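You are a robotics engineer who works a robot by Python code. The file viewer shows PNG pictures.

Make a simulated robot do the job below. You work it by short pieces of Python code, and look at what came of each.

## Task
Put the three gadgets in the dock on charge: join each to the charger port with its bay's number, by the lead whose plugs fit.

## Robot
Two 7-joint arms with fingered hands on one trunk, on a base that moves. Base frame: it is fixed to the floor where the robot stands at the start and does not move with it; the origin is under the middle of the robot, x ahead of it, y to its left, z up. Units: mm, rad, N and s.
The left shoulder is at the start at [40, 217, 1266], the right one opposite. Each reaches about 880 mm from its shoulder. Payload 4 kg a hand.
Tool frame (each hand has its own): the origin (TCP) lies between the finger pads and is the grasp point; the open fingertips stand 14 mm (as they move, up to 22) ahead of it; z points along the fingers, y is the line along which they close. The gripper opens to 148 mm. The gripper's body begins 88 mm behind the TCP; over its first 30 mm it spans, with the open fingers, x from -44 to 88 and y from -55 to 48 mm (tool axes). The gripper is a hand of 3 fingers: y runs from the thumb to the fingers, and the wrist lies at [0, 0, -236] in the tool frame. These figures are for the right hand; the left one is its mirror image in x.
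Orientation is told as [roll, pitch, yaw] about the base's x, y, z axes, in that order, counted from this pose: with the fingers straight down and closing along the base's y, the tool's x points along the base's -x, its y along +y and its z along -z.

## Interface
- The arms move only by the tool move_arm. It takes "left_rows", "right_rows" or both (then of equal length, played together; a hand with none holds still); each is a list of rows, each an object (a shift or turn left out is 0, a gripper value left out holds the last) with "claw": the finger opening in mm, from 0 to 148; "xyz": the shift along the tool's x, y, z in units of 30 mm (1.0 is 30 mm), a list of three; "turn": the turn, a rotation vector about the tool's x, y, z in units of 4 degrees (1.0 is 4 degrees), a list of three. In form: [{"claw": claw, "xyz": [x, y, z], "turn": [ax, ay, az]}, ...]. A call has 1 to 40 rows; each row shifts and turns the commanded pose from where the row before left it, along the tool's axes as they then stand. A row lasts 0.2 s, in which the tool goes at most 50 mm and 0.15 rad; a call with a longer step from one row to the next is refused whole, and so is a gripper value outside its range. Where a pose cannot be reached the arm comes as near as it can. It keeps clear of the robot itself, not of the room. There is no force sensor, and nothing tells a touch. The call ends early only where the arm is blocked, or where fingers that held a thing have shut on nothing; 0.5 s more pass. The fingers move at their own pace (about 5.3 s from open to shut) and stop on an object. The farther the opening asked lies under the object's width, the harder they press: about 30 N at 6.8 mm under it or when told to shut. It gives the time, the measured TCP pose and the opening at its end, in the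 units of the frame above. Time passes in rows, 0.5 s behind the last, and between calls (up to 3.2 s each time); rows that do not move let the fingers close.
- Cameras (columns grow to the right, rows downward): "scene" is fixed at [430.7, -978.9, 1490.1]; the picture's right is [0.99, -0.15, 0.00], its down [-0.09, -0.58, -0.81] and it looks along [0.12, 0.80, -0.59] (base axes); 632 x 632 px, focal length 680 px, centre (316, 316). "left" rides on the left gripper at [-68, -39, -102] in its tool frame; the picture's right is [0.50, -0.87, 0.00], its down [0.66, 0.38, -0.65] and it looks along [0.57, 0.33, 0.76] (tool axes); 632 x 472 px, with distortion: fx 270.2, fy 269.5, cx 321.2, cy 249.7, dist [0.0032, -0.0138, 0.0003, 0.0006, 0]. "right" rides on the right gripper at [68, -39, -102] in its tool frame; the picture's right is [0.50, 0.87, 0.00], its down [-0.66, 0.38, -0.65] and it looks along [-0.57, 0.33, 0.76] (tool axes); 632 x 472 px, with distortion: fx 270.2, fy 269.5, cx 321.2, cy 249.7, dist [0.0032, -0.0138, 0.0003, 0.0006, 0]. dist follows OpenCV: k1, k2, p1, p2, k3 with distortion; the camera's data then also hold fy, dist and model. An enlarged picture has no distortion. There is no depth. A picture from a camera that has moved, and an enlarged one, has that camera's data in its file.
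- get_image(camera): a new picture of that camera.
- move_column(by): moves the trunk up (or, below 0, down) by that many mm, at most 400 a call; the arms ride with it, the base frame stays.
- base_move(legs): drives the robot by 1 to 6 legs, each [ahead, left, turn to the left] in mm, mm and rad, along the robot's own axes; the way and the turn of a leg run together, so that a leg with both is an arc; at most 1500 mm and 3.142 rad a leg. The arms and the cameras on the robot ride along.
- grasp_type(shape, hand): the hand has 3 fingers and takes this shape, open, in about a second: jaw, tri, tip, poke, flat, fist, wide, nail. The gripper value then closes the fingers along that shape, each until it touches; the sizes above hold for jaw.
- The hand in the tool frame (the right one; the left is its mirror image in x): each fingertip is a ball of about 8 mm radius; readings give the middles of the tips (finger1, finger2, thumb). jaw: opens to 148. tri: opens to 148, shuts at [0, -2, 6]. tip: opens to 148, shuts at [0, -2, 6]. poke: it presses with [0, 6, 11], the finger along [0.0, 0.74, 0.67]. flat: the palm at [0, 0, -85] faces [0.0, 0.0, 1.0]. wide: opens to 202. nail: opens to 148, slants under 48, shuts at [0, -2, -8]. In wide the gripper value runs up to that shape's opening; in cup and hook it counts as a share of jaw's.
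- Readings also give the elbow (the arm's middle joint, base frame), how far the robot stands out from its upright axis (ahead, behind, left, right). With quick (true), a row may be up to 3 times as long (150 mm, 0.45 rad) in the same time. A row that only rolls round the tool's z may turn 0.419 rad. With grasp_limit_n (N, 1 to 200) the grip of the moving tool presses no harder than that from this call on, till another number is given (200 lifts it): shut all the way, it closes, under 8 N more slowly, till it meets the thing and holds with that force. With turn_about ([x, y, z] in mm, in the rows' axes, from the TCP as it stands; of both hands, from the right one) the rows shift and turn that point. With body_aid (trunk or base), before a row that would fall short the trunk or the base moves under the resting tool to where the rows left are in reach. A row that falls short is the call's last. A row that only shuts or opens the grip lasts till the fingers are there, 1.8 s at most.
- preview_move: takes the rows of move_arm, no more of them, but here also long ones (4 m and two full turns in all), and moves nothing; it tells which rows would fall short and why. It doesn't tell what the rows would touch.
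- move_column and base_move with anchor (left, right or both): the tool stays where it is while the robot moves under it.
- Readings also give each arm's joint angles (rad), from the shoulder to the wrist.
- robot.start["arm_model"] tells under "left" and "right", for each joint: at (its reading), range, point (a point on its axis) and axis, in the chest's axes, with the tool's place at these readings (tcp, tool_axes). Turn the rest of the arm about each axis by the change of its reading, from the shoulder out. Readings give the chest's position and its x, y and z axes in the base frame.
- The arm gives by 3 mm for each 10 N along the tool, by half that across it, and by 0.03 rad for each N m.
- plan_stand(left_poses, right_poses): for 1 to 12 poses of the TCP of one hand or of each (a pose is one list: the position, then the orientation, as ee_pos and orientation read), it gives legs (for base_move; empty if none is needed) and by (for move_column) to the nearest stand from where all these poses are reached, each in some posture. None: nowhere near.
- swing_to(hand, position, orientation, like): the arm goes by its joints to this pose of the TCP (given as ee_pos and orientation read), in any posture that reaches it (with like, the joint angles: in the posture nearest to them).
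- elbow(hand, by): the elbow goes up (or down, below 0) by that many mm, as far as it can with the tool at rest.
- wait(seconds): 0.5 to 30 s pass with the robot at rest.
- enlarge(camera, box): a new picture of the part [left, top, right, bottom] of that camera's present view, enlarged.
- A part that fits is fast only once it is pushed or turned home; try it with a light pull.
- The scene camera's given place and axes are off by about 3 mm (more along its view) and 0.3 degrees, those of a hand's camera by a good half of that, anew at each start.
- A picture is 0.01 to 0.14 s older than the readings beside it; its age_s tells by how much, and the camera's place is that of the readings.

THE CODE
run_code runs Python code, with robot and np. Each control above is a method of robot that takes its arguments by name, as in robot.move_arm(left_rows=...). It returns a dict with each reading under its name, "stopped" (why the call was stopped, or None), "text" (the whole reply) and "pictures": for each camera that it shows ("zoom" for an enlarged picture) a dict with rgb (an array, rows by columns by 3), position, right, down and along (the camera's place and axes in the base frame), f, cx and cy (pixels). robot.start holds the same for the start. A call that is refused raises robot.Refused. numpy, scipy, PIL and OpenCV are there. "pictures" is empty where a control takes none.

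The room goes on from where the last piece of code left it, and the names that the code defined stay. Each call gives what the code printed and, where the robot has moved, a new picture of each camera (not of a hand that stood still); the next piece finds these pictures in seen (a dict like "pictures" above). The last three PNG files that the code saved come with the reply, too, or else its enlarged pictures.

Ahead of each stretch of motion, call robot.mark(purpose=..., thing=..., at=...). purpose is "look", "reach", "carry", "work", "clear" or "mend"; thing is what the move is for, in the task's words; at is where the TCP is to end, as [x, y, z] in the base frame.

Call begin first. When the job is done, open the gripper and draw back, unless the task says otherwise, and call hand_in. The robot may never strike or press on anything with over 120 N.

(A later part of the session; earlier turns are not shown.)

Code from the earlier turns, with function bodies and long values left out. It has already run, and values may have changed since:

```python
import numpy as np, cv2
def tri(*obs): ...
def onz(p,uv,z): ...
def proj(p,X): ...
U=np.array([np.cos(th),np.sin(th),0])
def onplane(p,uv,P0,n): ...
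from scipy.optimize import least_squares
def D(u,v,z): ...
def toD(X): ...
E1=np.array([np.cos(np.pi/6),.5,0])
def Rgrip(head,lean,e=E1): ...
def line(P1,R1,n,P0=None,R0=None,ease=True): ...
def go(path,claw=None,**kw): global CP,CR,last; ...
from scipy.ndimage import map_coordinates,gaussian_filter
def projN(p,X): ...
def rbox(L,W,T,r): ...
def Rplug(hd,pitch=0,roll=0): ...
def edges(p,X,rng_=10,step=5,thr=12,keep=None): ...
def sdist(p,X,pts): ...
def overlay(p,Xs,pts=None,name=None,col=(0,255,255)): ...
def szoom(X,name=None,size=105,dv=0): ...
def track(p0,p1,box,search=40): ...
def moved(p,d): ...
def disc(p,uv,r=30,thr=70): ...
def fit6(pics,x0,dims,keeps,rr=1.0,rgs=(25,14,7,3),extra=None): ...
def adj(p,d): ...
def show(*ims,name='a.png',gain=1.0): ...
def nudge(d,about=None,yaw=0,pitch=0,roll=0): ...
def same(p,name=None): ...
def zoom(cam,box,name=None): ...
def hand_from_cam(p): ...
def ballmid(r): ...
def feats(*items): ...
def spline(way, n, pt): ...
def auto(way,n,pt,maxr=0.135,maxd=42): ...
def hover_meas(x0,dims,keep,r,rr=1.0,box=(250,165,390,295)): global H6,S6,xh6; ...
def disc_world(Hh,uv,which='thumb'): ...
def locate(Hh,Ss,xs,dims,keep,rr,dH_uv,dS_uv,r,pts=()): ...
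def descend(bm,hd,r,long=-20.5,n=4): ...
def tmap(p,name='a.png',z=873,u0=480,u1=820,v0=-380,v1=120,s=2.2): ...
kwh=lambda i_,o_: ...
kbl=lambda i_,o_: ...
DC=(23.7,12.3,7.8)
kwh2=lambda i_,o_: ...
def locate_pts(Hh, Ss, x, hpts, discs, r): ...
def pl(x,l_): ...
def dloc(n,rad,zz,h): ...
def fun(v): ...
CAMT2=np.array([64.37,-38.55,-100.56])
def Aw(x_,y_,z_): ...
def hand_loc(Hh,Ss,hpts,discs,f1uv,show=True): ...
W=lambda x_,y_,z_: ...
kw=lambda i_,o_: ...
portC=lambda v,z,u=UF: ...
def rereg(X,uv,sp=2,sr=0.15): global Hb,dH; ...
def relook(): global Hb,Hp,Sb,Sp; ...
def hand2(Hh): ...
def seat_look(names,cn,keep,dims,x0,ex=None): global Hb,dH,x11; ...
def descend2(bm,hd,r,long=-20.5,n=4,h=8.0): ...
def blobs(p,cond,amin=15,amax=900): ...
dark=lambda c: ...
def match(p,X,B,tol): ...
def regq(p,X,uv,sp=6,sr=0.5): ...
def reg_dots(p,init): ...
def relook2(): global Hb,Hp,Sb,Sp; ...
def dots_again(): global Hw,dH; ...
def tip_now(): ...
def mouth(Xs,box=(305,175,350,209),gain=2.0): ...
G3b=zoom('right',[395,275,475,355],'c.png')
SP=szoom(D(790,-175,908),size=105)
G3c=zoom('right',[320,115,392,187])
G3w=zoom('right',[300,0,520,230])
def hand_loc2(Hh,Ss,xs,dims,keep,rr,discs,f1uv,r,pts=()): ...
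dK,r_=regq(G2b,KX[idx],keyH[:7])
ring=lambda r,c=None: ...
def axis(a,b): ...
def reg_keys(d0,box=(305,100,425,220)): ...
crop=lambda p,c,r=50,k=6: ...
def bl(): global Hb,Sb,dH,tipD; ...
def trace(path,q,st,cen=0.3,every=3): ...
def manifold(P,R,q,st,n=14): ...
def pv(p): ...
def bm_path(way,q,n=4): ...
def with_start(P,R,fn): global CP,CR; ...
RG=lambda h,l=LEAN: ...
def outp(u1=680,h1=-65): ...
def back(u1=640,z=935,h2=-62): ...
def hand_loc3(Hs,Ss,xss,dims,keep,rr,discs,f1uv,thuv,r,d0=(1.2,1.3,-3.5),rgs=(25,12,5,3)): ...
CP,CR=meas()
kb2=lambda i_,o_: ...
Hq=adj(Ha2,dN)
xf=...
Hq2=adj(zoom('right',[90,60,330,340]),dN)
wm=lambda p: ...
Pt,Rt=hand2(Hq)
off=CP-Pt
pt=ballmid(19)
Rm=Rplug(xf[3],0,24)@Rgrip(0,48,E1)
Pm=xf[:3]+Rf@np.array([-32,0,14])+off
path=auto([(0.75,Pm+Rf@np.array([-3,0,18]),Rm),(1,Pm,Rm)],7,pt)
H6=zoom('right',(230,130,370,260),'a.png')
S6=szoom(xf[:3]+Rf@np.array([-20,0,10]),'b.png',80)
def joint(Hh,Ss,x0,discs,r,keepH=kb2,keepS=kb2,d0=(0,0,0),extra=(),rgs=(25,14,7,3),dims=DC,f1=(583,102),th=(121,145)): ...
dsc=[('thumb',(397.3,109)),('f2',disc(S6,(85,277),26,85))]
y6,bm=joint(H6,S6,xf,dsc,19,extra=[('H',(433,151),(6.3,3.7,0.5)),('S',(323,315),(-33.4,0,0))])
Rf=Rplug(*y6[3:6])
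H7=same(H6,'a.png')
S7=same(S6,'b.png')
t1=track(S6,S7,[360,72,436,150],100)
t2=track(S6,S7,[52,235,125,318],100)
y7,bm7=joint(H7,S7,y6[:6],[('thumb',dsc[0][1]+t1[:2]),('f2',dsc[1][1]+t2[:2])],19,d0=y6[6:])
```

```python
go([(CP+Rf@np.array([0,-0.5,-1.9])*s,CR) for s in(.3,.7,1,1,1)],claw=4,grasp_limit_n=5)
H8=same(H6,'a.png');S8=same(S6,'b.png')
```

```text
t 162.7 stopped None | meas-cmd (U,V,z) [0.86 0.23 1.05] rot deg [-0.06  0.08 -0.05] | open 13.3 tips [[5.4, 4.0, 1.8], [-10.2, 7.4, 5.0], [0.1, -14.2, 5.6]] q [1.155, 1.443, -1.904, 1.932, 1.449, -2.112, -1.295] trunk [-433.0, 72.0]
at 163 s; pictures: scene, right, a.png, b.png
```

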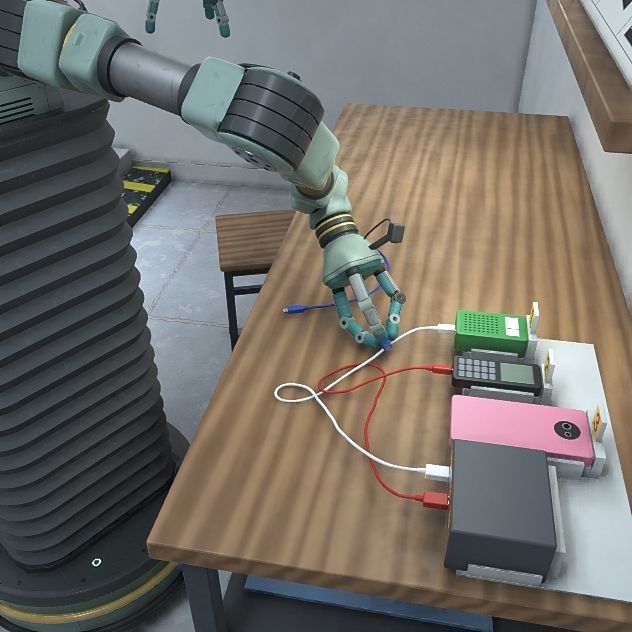

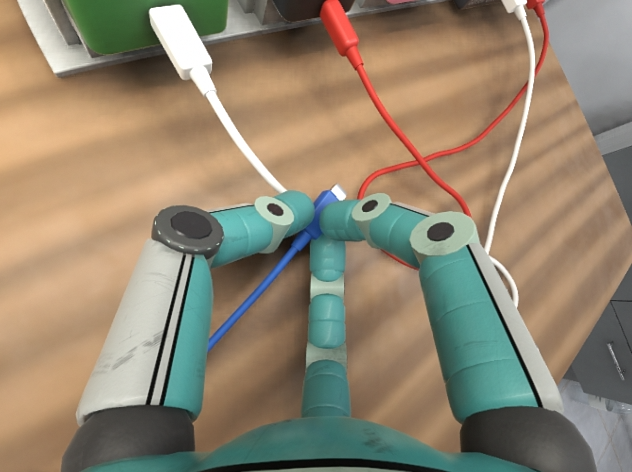

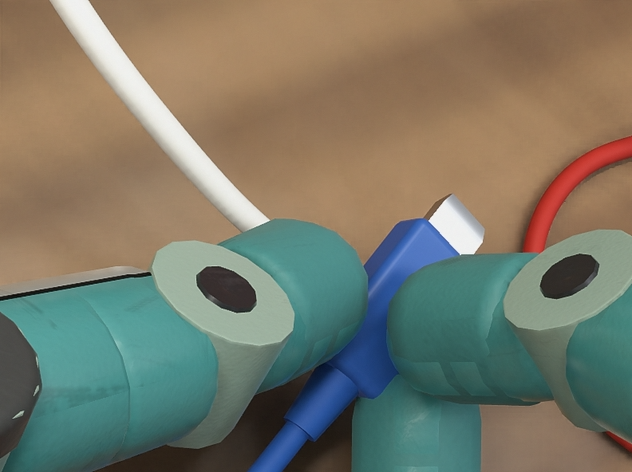

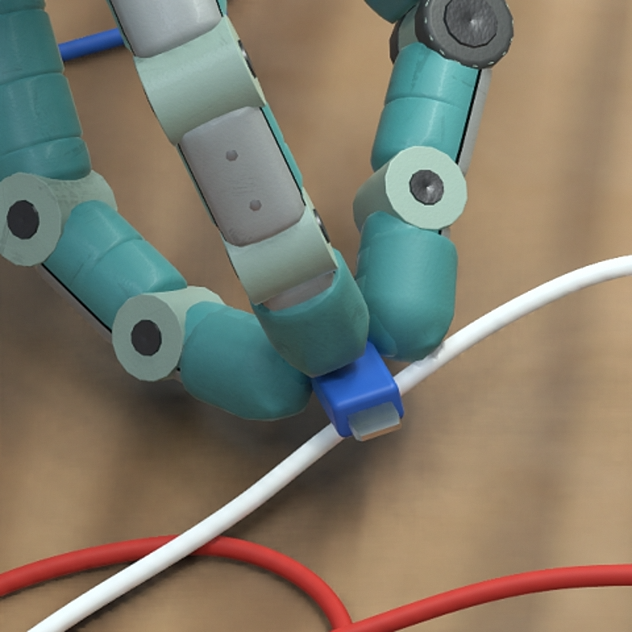

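```python
y8,bm8=joint(H8,S8,y7[:6],[('thumb',(426.5,187)),('f2',disc(S8,(146,337),26,85))],14.5,d0=y7[6:],f1=(497,141),th=(160,166),extra=[('H',(454,195),(6.3,3.7,0.5))])
SPz=szoom(D(779,-175,903),size=40)
show(SPz['rgb'],G3c['rgb'],name='a.png');show(SP['rgb'],G3w['rgb'],name='b.png')
```

```text
plug [ 623.86 -310.09  936.91  -86.7     7.16   19.11] d [-15.7  -53.23  38.38] 23 10 res [ -1.    3.9   2.1 -22.4 -10.3 -36.5  26.6  -0.7  -2.6   2.3   0.2   0.1  -0.2   0.1  -0. ] 
ball mid [-18.74  -1.22  -3.42]
at 163 s; pictures: c.png, a.png, b.png
```

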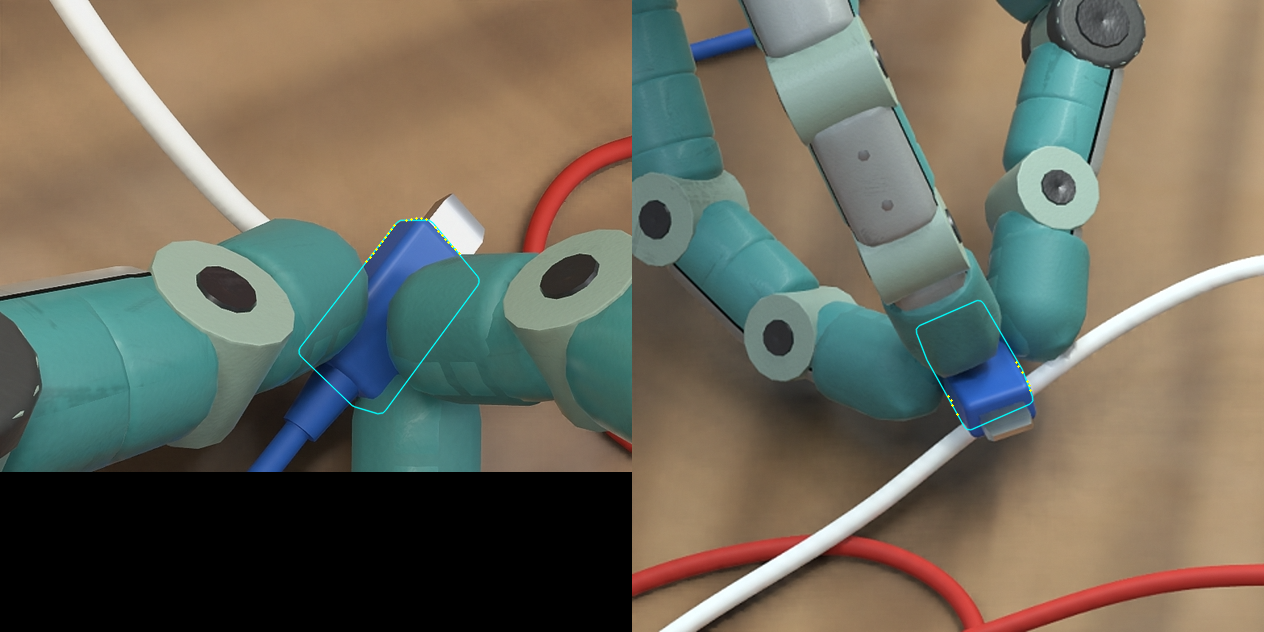

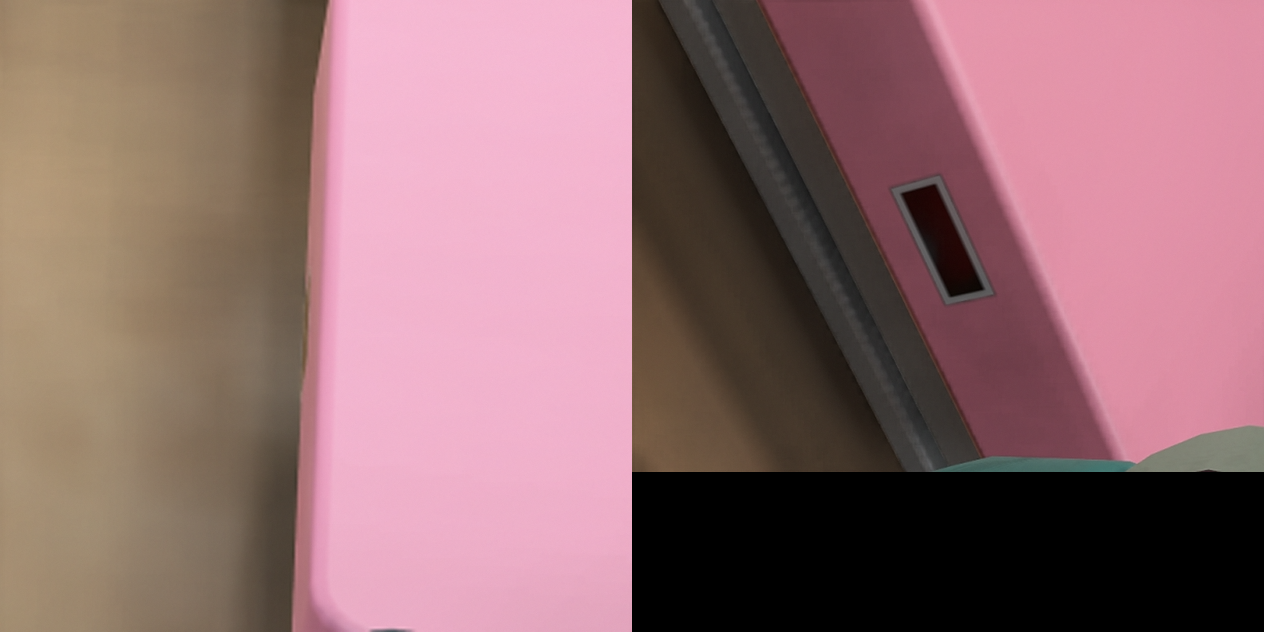

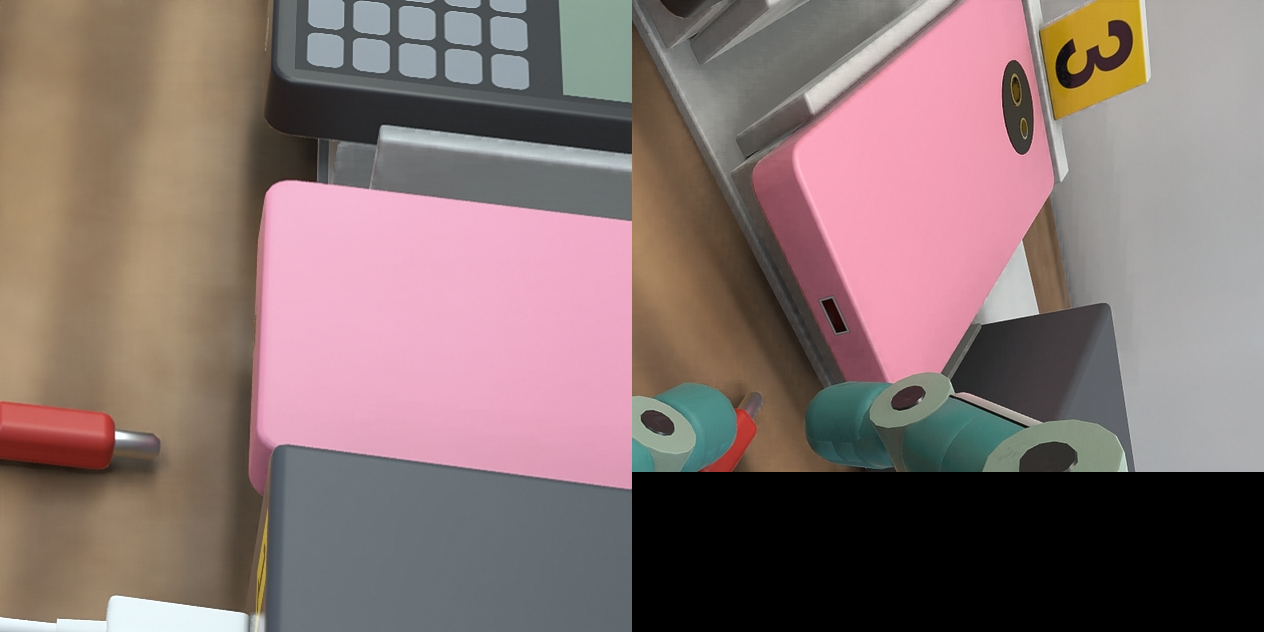

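```python
H8m=moved(H8,np.array([0,0,-1.5]))
x8,X8,E8=fit6([H8m,S8],y7[:6],DC,[kb2,kb2],rgs=(8,4,3),extra=[(H8m,(454,195),(6.3,3.7,0.5)),(H8m,(484,236),(6.3,-3.7,0.5)),(H8m,(300,428),(-33.4,0,0)),(S8,(358,439),(6.3,-3.7,0)),(S8,(399.5,426),(6.3,3.7,0))])
show(overlay(H8m,[X8],E8[0]),overlay(S8,[X8],E8[1]),name='c.png')
show(cv2.resize(SPz['rgb'][250:420,280:340],None,fx=8,fy=4,interpolation=cv2.INTER_CUBIC),crop(G3c,(310,240),80,4),name='a.png')
G3bA=adj(G3b,dK);G3cA=moved(G3c,np.array([2.3,0.6,-3.3]))
print(toD(tri((G3bA,(275,313.5)),(SPz,(305.5,332)))[0]),toD(tri((G3cA,(311,241.5)),(SPz,(305.5,332)))[0]),tri((G3cA,(311,241.5)),(SPz,(305.5,332)))[1],toD(tri((Hq2,(583,151)),(SPz,(305.5,332)))[0]))
S8z=szoom(x8[:3],'b.png',30)
```

```text
[ 639.27 -259.64  892.45  -87.18    4.41   12.39] [23, 17] [1.04, 1.95]
[ 778.33 -174.99  901.38] [ 778.56 -173.04  899.54] [0.02, 0.02] [ 778.37 -175.08  901.49]
at 163 s; pictures: c.png, a.png, b.png
```

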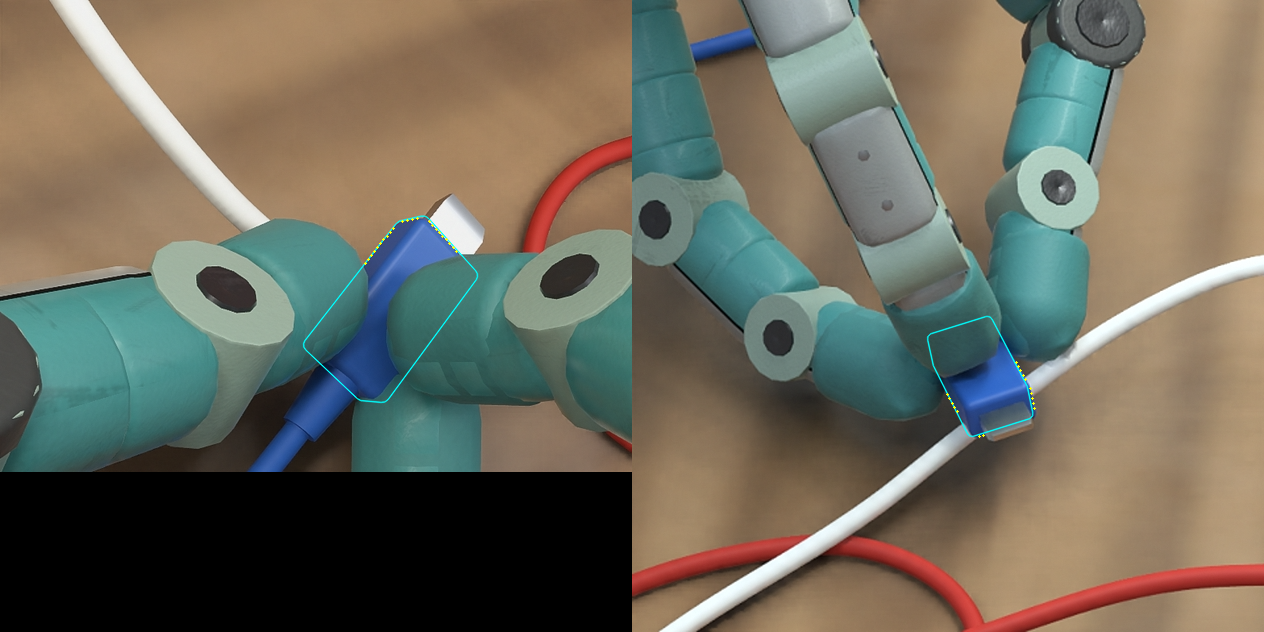

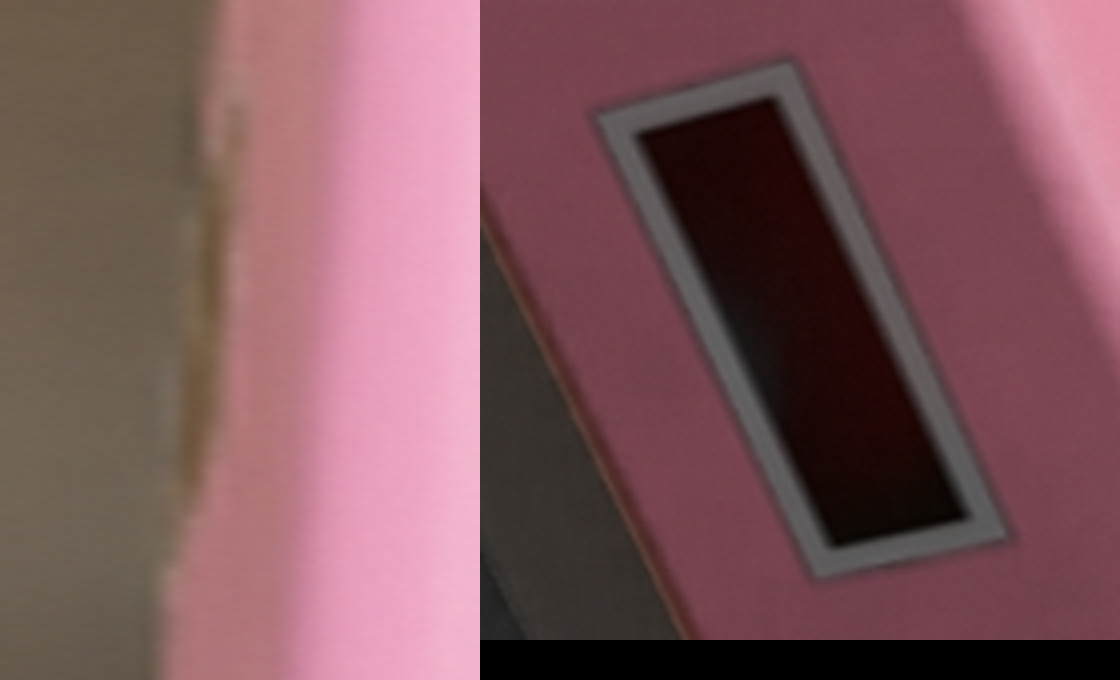

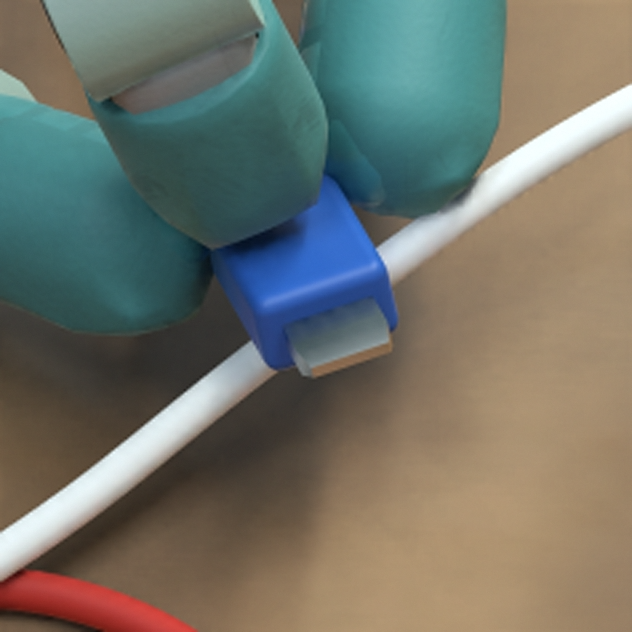

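```python
PC=(tri((G3bA,(275,313.5)),(SPz,(305,333)))[0]+tri((Hq2,(583,151)),(SPz,(305,333)))[0])/2;print(toD(PC))
Rp=Rplug(-87.2,4.4,14);Rrel=Rp.T@CR;ptF=CR.T@(x8[:3]-CP);RP=lambda h,p=0,r=0:Rplug(h,p,r)@Rrel
path=auto([(0.2,x8[:3]+D(0,-4,28),RP(-82,3,9)),(0.55,D(722,-115,926),RP(-50,1,2)),(0.85,PC+D(-26,6,12),RP(-23)),(1,PC+D(-16.3,0,0),RP(-20))],20,ptF)
print(len(path),pv(path+[(path[-1][0]+D(25,0,0),path[-1][1])]));assert 'every row' in pv(path)
robot.mark(purpose='carry',thing='blue lead, small plug to the bay 3 gadget',at=path[-1][0].tolist())
go(path)
Hz=zoom('right',[275,160,380,265],'a.png');Sz=szoom(D(768,-175,905),'b.png',90)
```

```text
[ 778.35 -175.09  901.39]
20 every row is in reach
t 167.2 stopped None | meas-cmd (U,V,z) [-1.54 -1.44  0.31] rot deg [ 0.08  0.18 -0.17] | open 12.2 tips [[5.4, 4.0, 1.8], [-12.4, 7.1, 5.4], [0.0, -14.1, 5.6]] q [1.124, 2.032, -2.161, 1.707, -0.183, -0.428, -2.501] trunk [-433.0, 72.0]
at 167 s; pictures: scene, right, a.png, b.png
```

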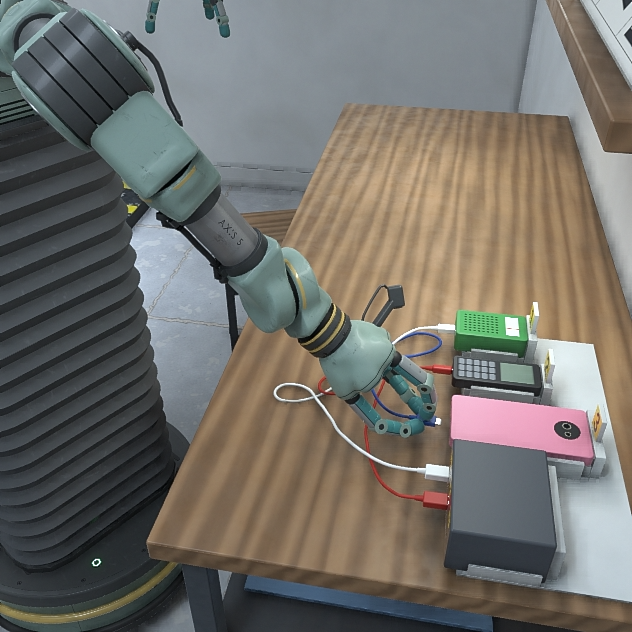

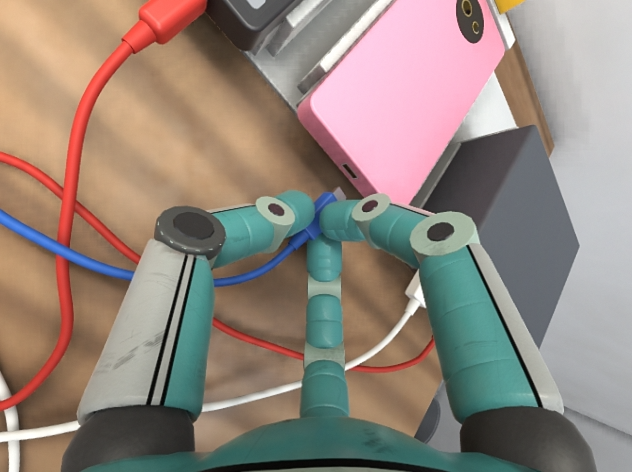

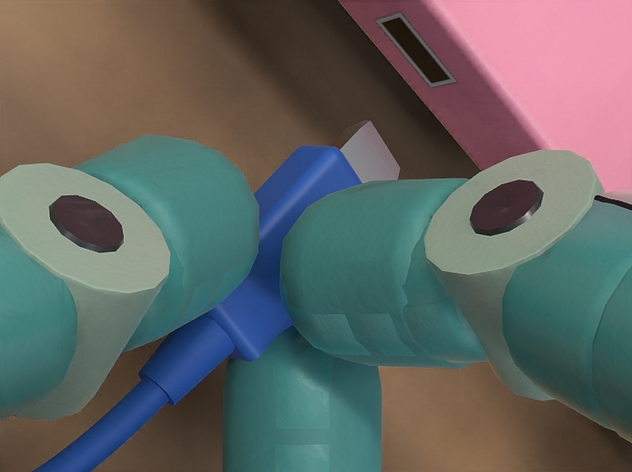

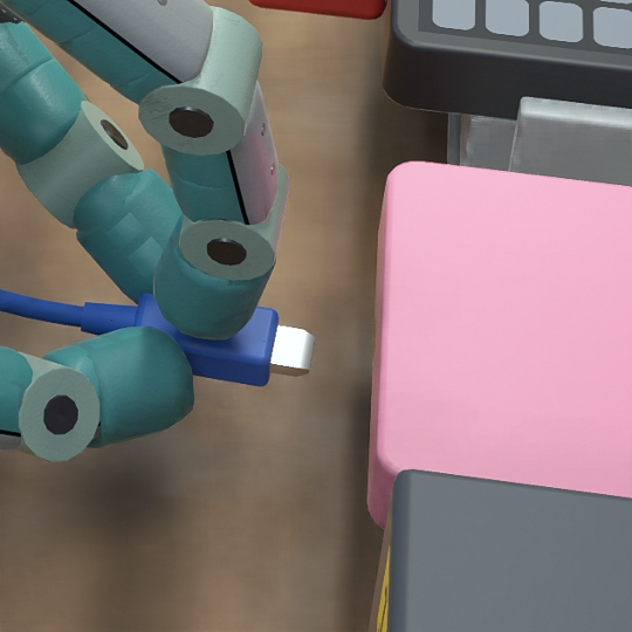

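```python
SL=szoom(D(905,-175,909),size=50);HL=zoom('right',[440,0,510,60]);show(SL['rgb'],HL['rgb'],name='a.png')
show(crop(Hz,(415,50),50,6),crop(Hz,(360,160),50,6),name='b.png',gain=1.5);show(crop(Sz,(280,350),50,6),crop(Sz,(115,320),50,6),name='c.png',gain=1.1)
```

```text
at 167 s; pictures: a.png, b.png, c.png
```

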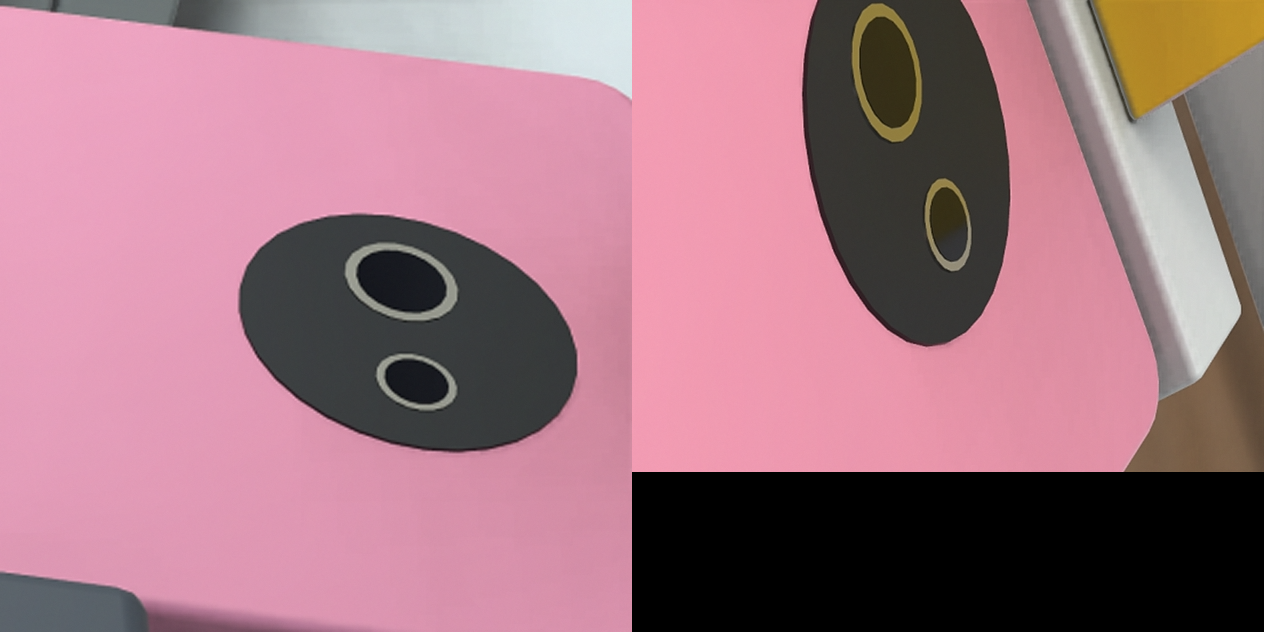

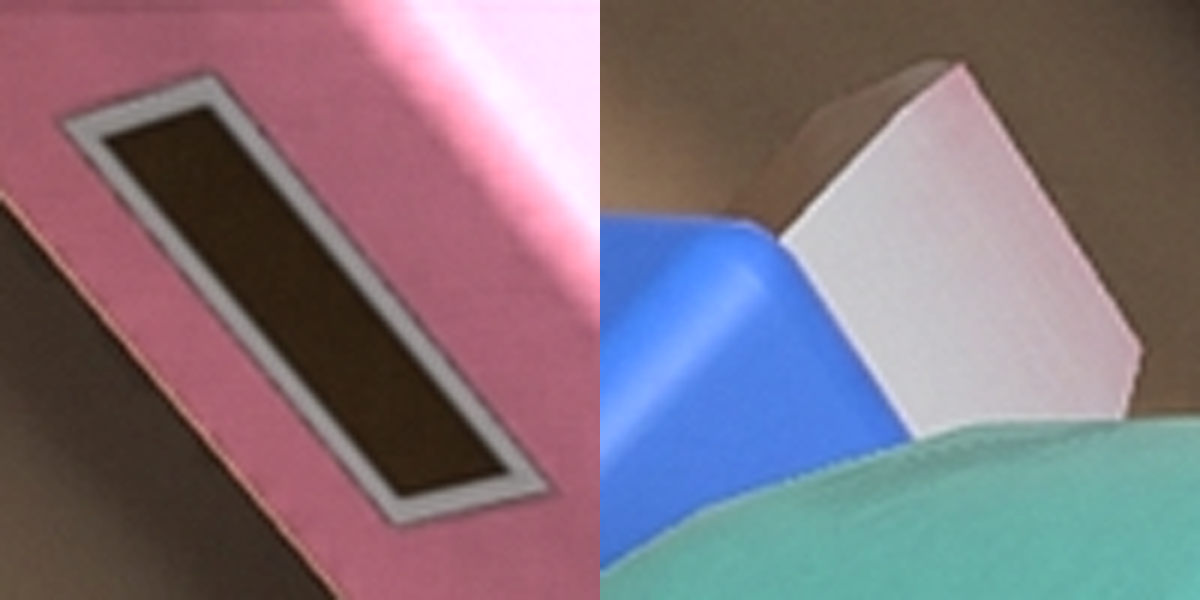

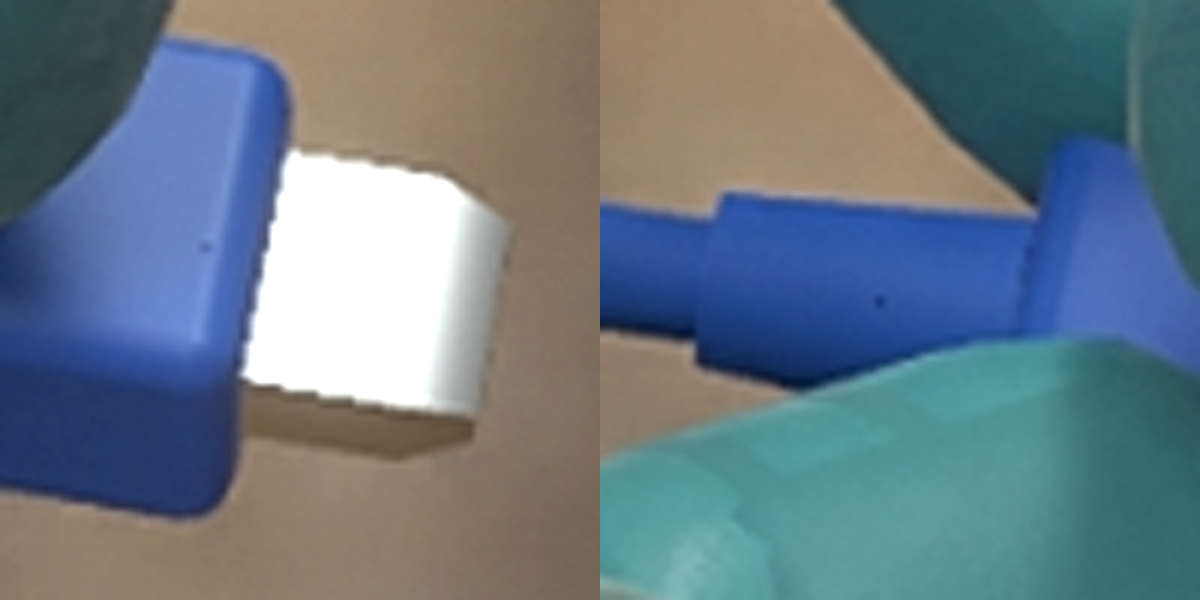

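```python
pc=toD(PC);PF=np.array(portC(pc[1],pc[2],pc[0]));LX=np.array([onz(SL,u_,909.5) for u_ in[(401.5,281.5),(416.7,381.5)]]);print(toD(LX))
def reg_multi(obs,d0,sp=3,sr=0.2):
    s=least_squares(lambda d:np.r_[np.concatenate([w*(projN(adj(p,d),X)-np.array(uv)).ravel() for p,X,uv,w in obs]),(d[:3]-d0[:3])/sp,(d[3:]-d0[3:])/sr],d0)
    print(toD(s.x[:3]),s.x[3:],s.fun[:-6].round(1));return s.x
dH=reg_multi([(Hz,PF,[(375,20.5),(400.3,11.7),(457.7,81.7),(430.7,88)],1),(HL,LX,[(255,72),(316,224.5)],0.5)],dK)
Hb=adj(Hz,dH);Sb=Sz;HB0,SB0,HL0=Hb,Sb,HL
def cpose(tl,tr,bt):
    l_,r_,b_=feats(('tipL',*tl),('tipR',*tr),('boot',*bt));tip=(l_+r_)/2-[0,0,0.4];axis(b_,tip);w=l_-r_
    print('roll',np.degrees(np.arctan2(w[2],w[1])),'w',np.linalg.norm(w),'tip-port',tip-toD(PC));return tip
F0=[np.array(x,float) for x in[((370.5,120.5),(315.3,337.5)),((400.3,168),(309.2,369.2)),((156.5,390),(83.1,316.6))]]
tipD=cpose(*F0)
x9,X9,E9=fit6([Hb,Sb],[*D(*tipD)-6.3*U,-22,0,0],DC,[kbl,kbl],rgs=(6,3),extra=[(p,F0[i][j],l_) for i,l_ in enumerate([(6.3,3.7,0.4),(6.3,-3.7,0.4),(-33.4,0,0)]) for j,p in enumerate([Hb,Sb])])
show(overlay(Hb,[X9],E9[0]),overlay(Sb,[X9],E9[1]))
```

```text
[[ 913.32 -168.79  909.5 ]
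 [ 913.29 -181.81  909.5 ]]
[ 1.02  0.05 -1.94] [ 0.19 -0.03  0.41] [ 0.7 -0.2 -0.2  0.7 -1.1  0.2  0.7 -0.6  0.1  0.1 -0.2 -0.3]
tipL [ 768.37 -176.04  900.52] [0.04, 0.04]
tipR [ 767.65 -183.08  899.69] [0.05, 0.05]
boot [ 728.42 -175.72  898.05] [0.17, 0.17]
len 39.808146530994684 yaw -5.5338184930238645 pitch(nose up) 2.4010507626916993
roll 6.67205983008489 w 7.130300938474616 tip-port [-10.34  -4.47  -1.68]
[ 661.89 -417.09  899.42  -24.5     2.45    6.66] [18, 22] [0.99, 0.59]
at 167 s; pictures: a.png
```

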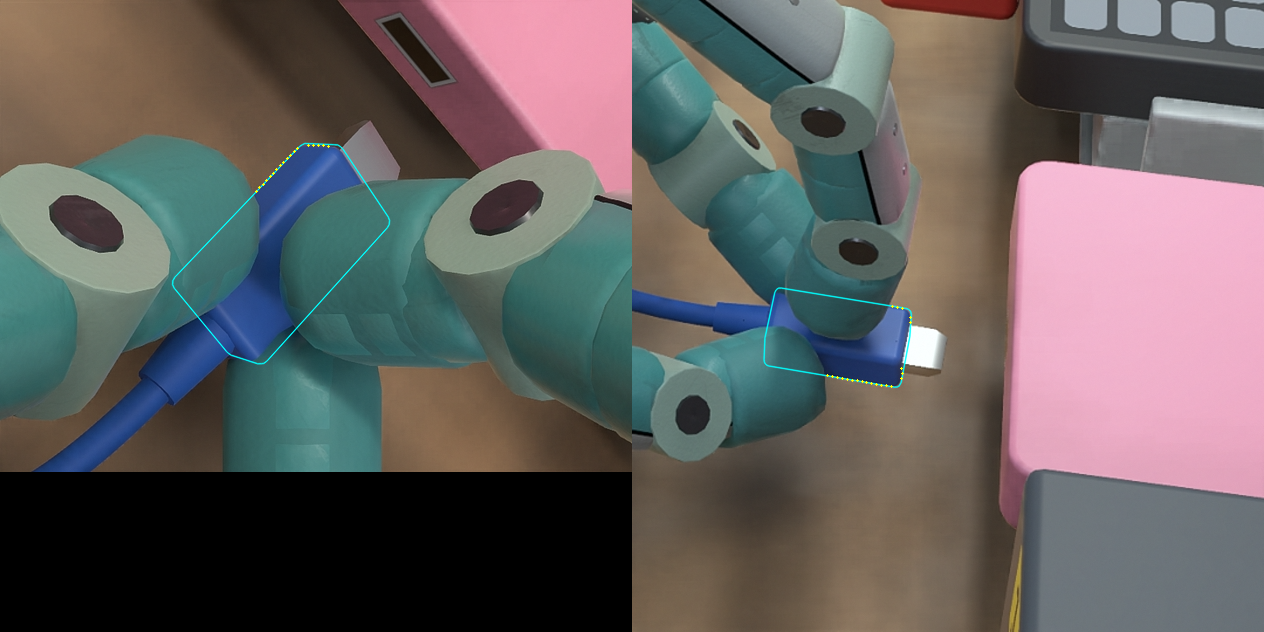

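```python
go(line(*nudge((7.3,4.47,1.68),D(*tipD),yaw=5.6,pitch=-2.4,roll=-6.2),4))
Hz=same(HB0,'a.png');Sz=same(SB0,'b.png')
def frame_corners(p,d,X,rg=14):
    # outer edge of the grey port frame against its surround
    im=gaussian_filter(p['rgb'].astype(float),(0.7,0.7,0));vs=projN(adj(p,d),X);c=vs.mean(0)
    x0,y0=np.maximum(0,vs.min(0)-rg-10).astype(int);x1,y1=(vs.max(0)+rg+10).astype(int);sub=im[y0:y1,x0:x1]
    sub=cv2.resize(sub,None,fx=4,fy=4,interpolation=cv2.INTER_CUBIC);g=sub.max(2);lo=np.percentile(g,2);m_=(g<lo+38).astype(np.uint8)
    n,lab,st_,cen=cv2.connectedComponentsWithStats(m_);cen=(cen+.5)/4+[x0,y0];k_=1+np.argmin(np.linalg.norm(cen[1:]-c,axis=1)+1e3*(st_[1:,4]<3000))
    return cen[k_],st_[k_,4]/16
print(frame_corners(HB0,np.zeros(6),PF),proj(HB0,PC),frame_corners(Hz,dH,PF),proj(adj(Hz,dH),PC),projN(adj(Hz,dH),PF))
full=robot.get_image(camera='right')['pictures']['right'];print([proj(full,x) for x in LX])
```

```text
t 168.5 stopped None | meas-cmd (U,V,z) [ 0.97 -1.21  0.76] rot deg [ 0.07  0.18 -0.04] | open 12.2 tips [[5.4, 4.0, 1.8], [-12.4, 7.1, 5.4], [0.0, -14.1, 5.6]] q [0.92, 1.981, -2.033, 1.679, -0.208, -0.384, -2.534] trunk [-433.0, 72.0]
(array([415.67,  50.36]), np.float64(1414.875)) [416.25  51.14] (array([394.67, 134.42]), np.float64(1267.8125)) [400.96 154.21] [[365.35 117.92]
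 [391.19 117.64]
 [436.15 190.08]
 [410.09 188.4 ]]
[array([477.72,  42.8 ]), array([482.63,  63.42])]
at 169 s; pictures: scene, right, a.png, b.png
```

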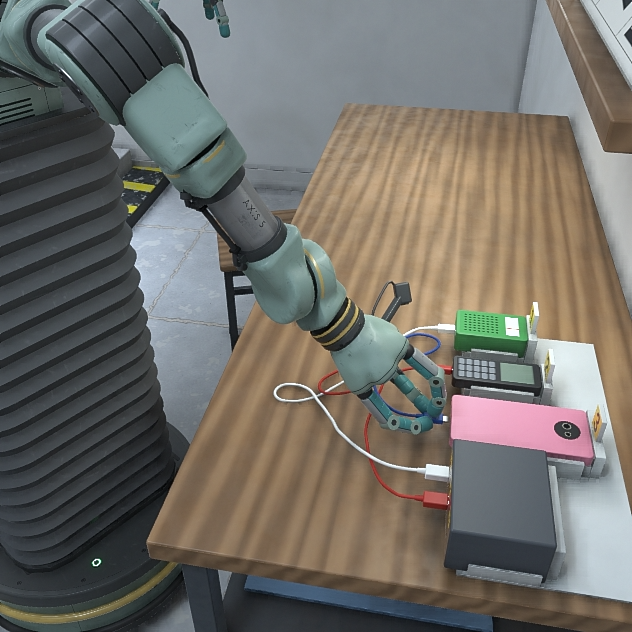

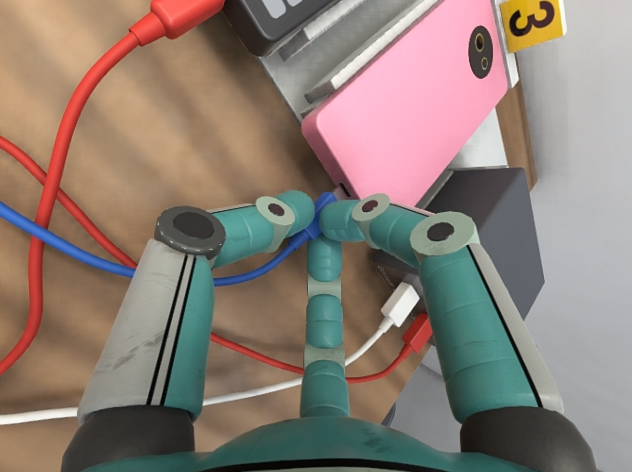

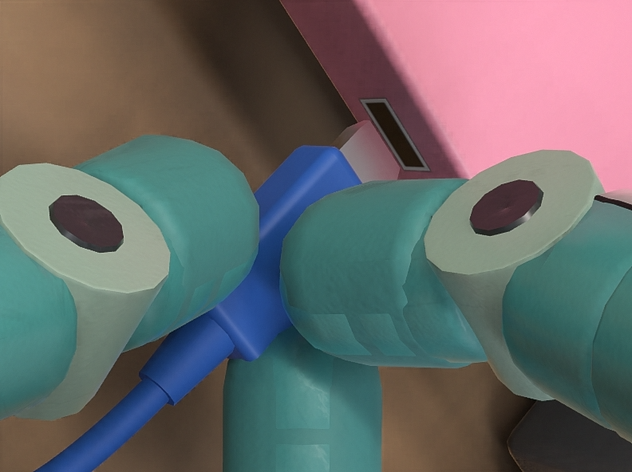

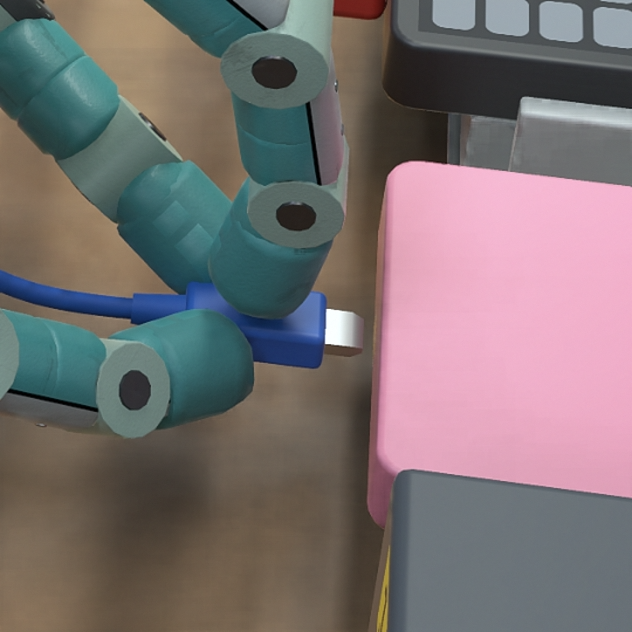

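```python
HL=zoom('right',[445,22,515,82],'a.png')
show(crop(Hz,(390,135),50,6),crop(Sz,(335,335),50,6),name='b.png',gain=1.3);show(crop(Hz,(160,390),50,6),crop(Sz,(160,305),50,6),name='c.png',gain=1.3)
print(track(HB0,Hz,[120,360,200,420],10),track(HB0,Hz,[280,140,345,185],10))
```

```text
[0.27 0.24 0.97] [-0.24 -0.1   0.93]
at 169 s; pictures: a.png, b.png, c.png
```

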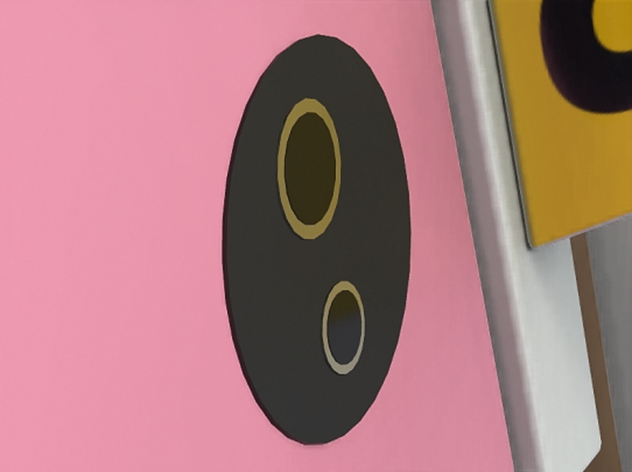

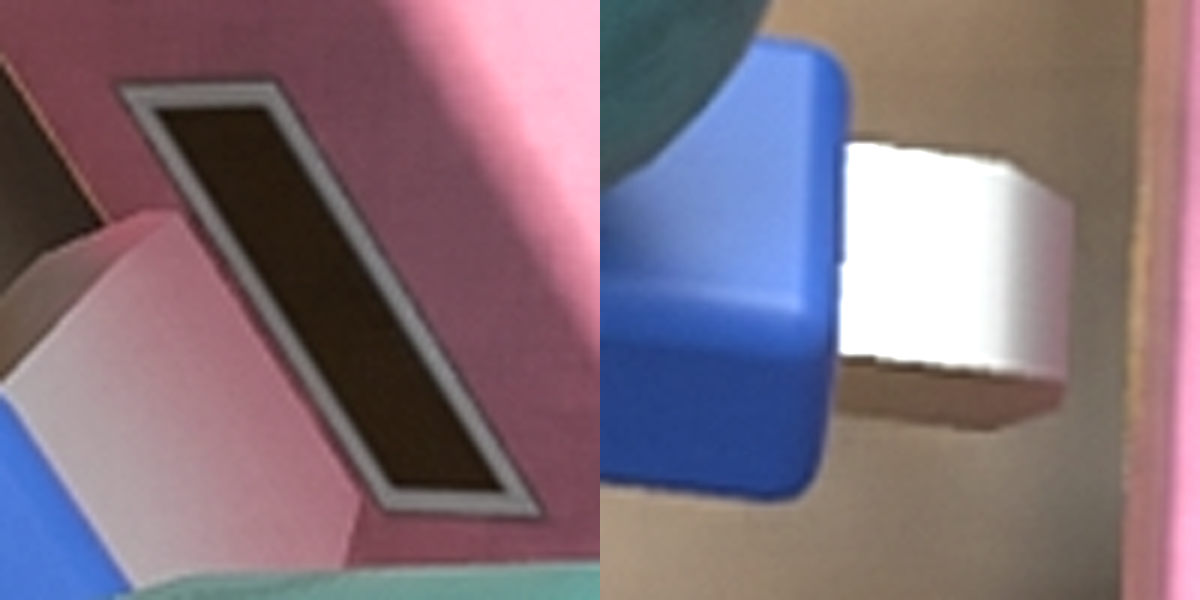

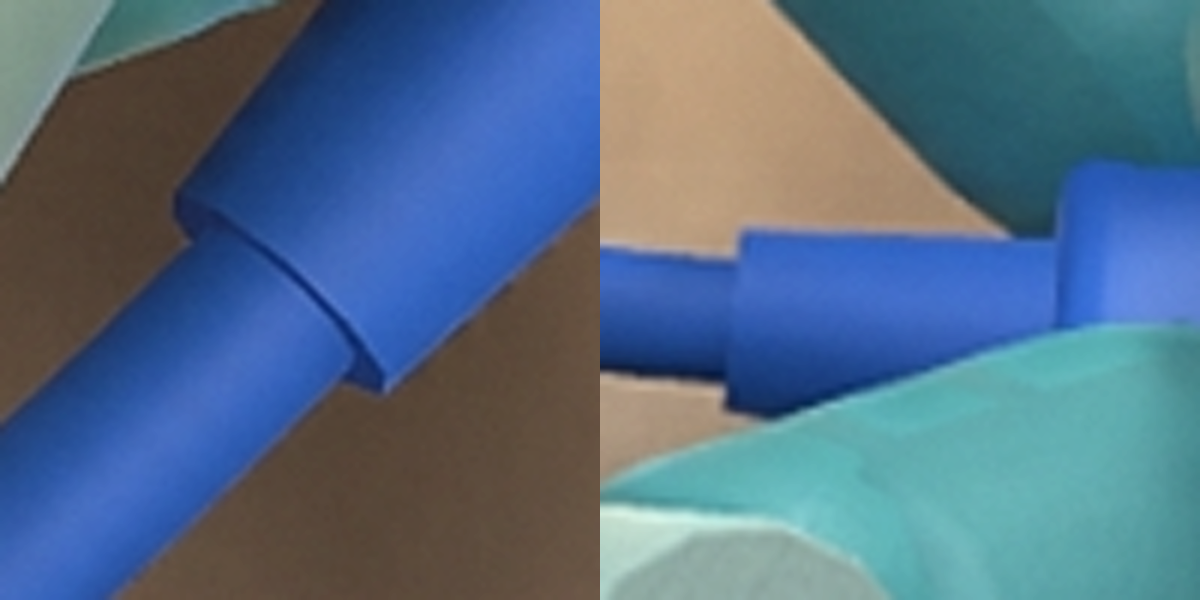

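```python
dH=reg_multi([(Hz,PF,[(359.2,99),(386,98.3),(431,171.3),(403.8,170.5)],1),(HL,LX,[(309.5,168.5),(343.5,327.5)],0.5)],dH)
Hb=adj(Hz,dH);Sb=Sz;HB1,SB1,HL1=Hb,Sb,HL
F1=[np.array(x,float) for x in[((369.9,120.3),(364.2,318.3)),((400.3,167.7),(362.8,348.3)),((156.5,389.5),(131.9,308.2))]]
tipD=cpose(*F1)
```

```text
[-0.39 -1.66 -1.06] [ 0.14 -0.05  0.46] [ 0.5  0.1 -0.6  0.  -0.6  0.2  0.7 -0.2  0.1  0.  -0.1 -0.2]
tipL [ 776.4  -171.15  901.8 ] [0.08, 0.08]
tipR [ 776.44 -178.35  901.68] [0.01, 0.01]
boot [ 736.7  -175.13  901.01] [0.06, 0.06]
len 39.71585770509586 yaw 0.5540448669555937 pitch(nose up) 0.4817165792302178
roll 1.0034233577400107 w 7.204514461804696 tip-port [-1.93  0.34 -0.05]
at 169 s; pictures: none, as the robot has not moved
```

```python
robot.mark(purpose='work',thing='blue lead, small plug into the bay 3 gadget',at=(CP+D(9,-0.3,0)).tolist())
go([(CP+D(1,-0.3,0.05),CR),(CP+D(2.5,-0.3,0.05),CR),(CP+D(4,-0.3,0.05),CR),(CP+D(5.5,-0.3,0.05),CR)])
Hz=same(HB0,'c.png');Sz=same(SB0);mouth(PC+D(-8,0,0),box=(315,175,360,209),gain=1.4)
print('plug',track(SB1,Sz,[300,325,345,375],40),'boot',track(SB1,Sz,[115,285,160,325],40),'phone',track(SB1,Sz,[375,150,440,210],10),'in hand',track(HB1,Hz,[120,360,200,420],20),track(HB1,Hz,[280,140,345,185],20))
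```

```text
t 169.8 stopped None | meas-cmd (U,V,z) [-1.97 -0.34  1.11] rot deg [ 0.15  0.24 -0.08] | open 12.6 tips [[5.4, 4.0, 1.8], [-12.4, 7.1, 5.4], [0.2, -13.7, 4.7]] q [0.909, 1.974, -2.019, 1.665, -0.204, -0.372, -2.536] trunk [-433.0, 72.0]
plug [17.86  1.36  0.98] boot [18.41 -6.85  0.91] phone [ 2.69 -0.46  1.  ] in hand [-3.05  3.16  0.99] [-3.51  6.34  0.98]
at 170 s; pictures: scene, right, c.png, a.png, b.png
```

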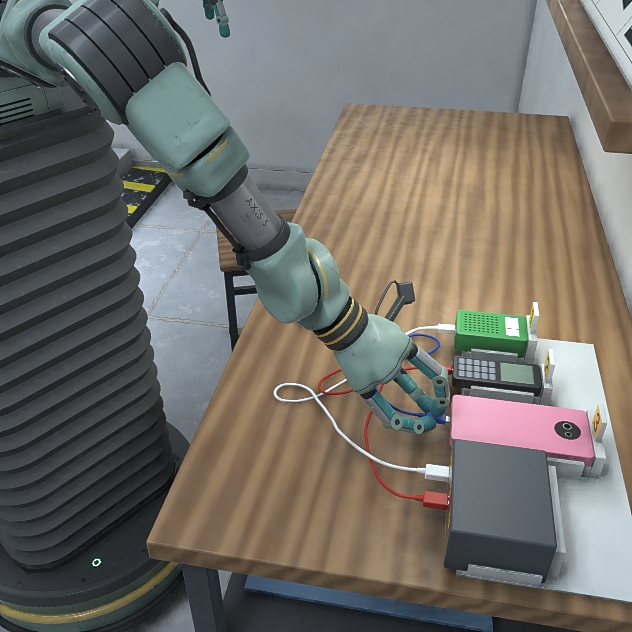

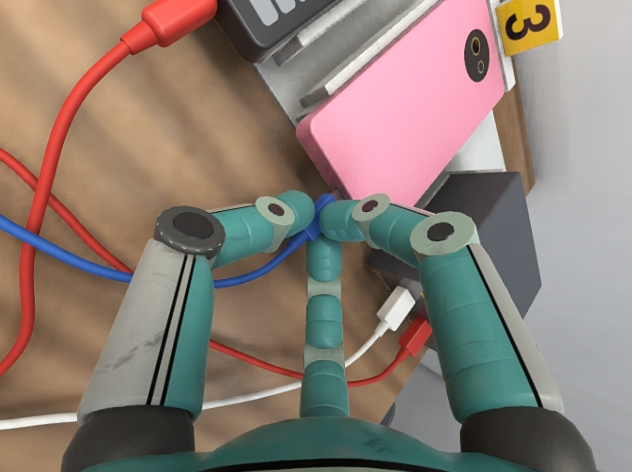

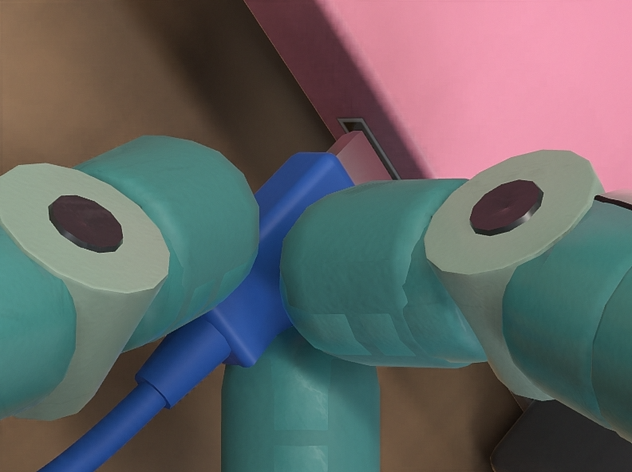

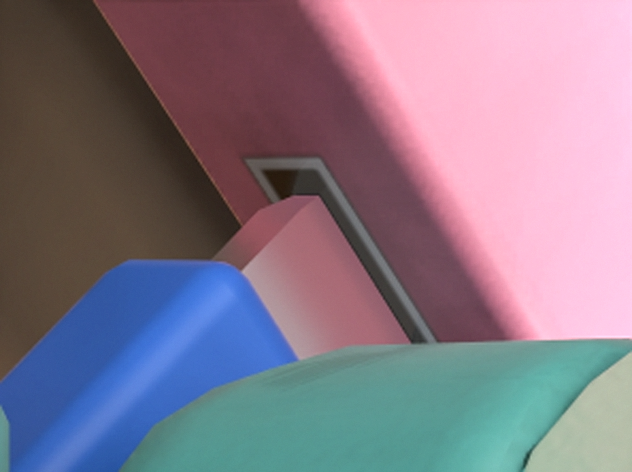

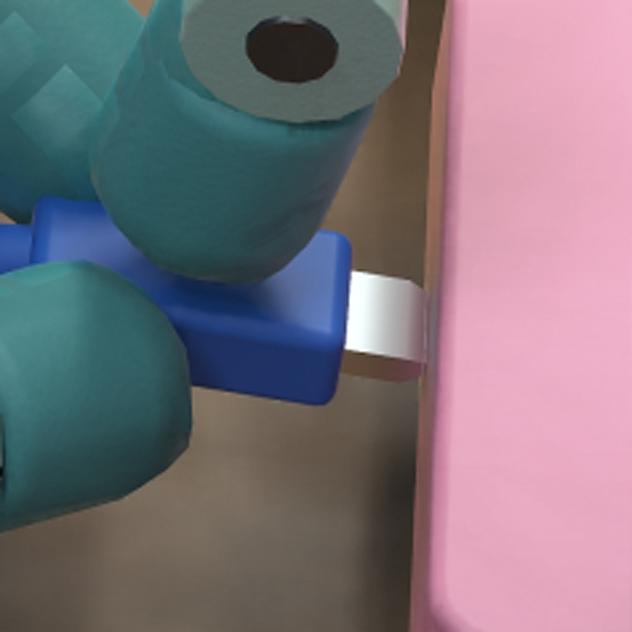

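```python
HL=same(HL1);tl=track(HL1,HL,[270,90,370,380],90);print(tl)
SL2=same(SL);ts=track(SL,SL2,[330,230,470,420],20);print(ts);dP=onz(SL,np.array((401.5,281.5))+ts[:2],909.5)-LX[0];print(toD(dP))
show(crop(Hz,(365,150),50,6),crop(Sz,(345,335),50,6),name='a.png',gain=1.6);show(crop(Hz,(160,390),50,6),crop(Sz,(178,300),50,6),name='b.png',gain=1.3)
```

```text
[-29.2   27.72   0.94]
[4.78 0.46 0.98]
[0.43 0.02 0.  ]
at 170 s; pictures: a.png, b.png
```

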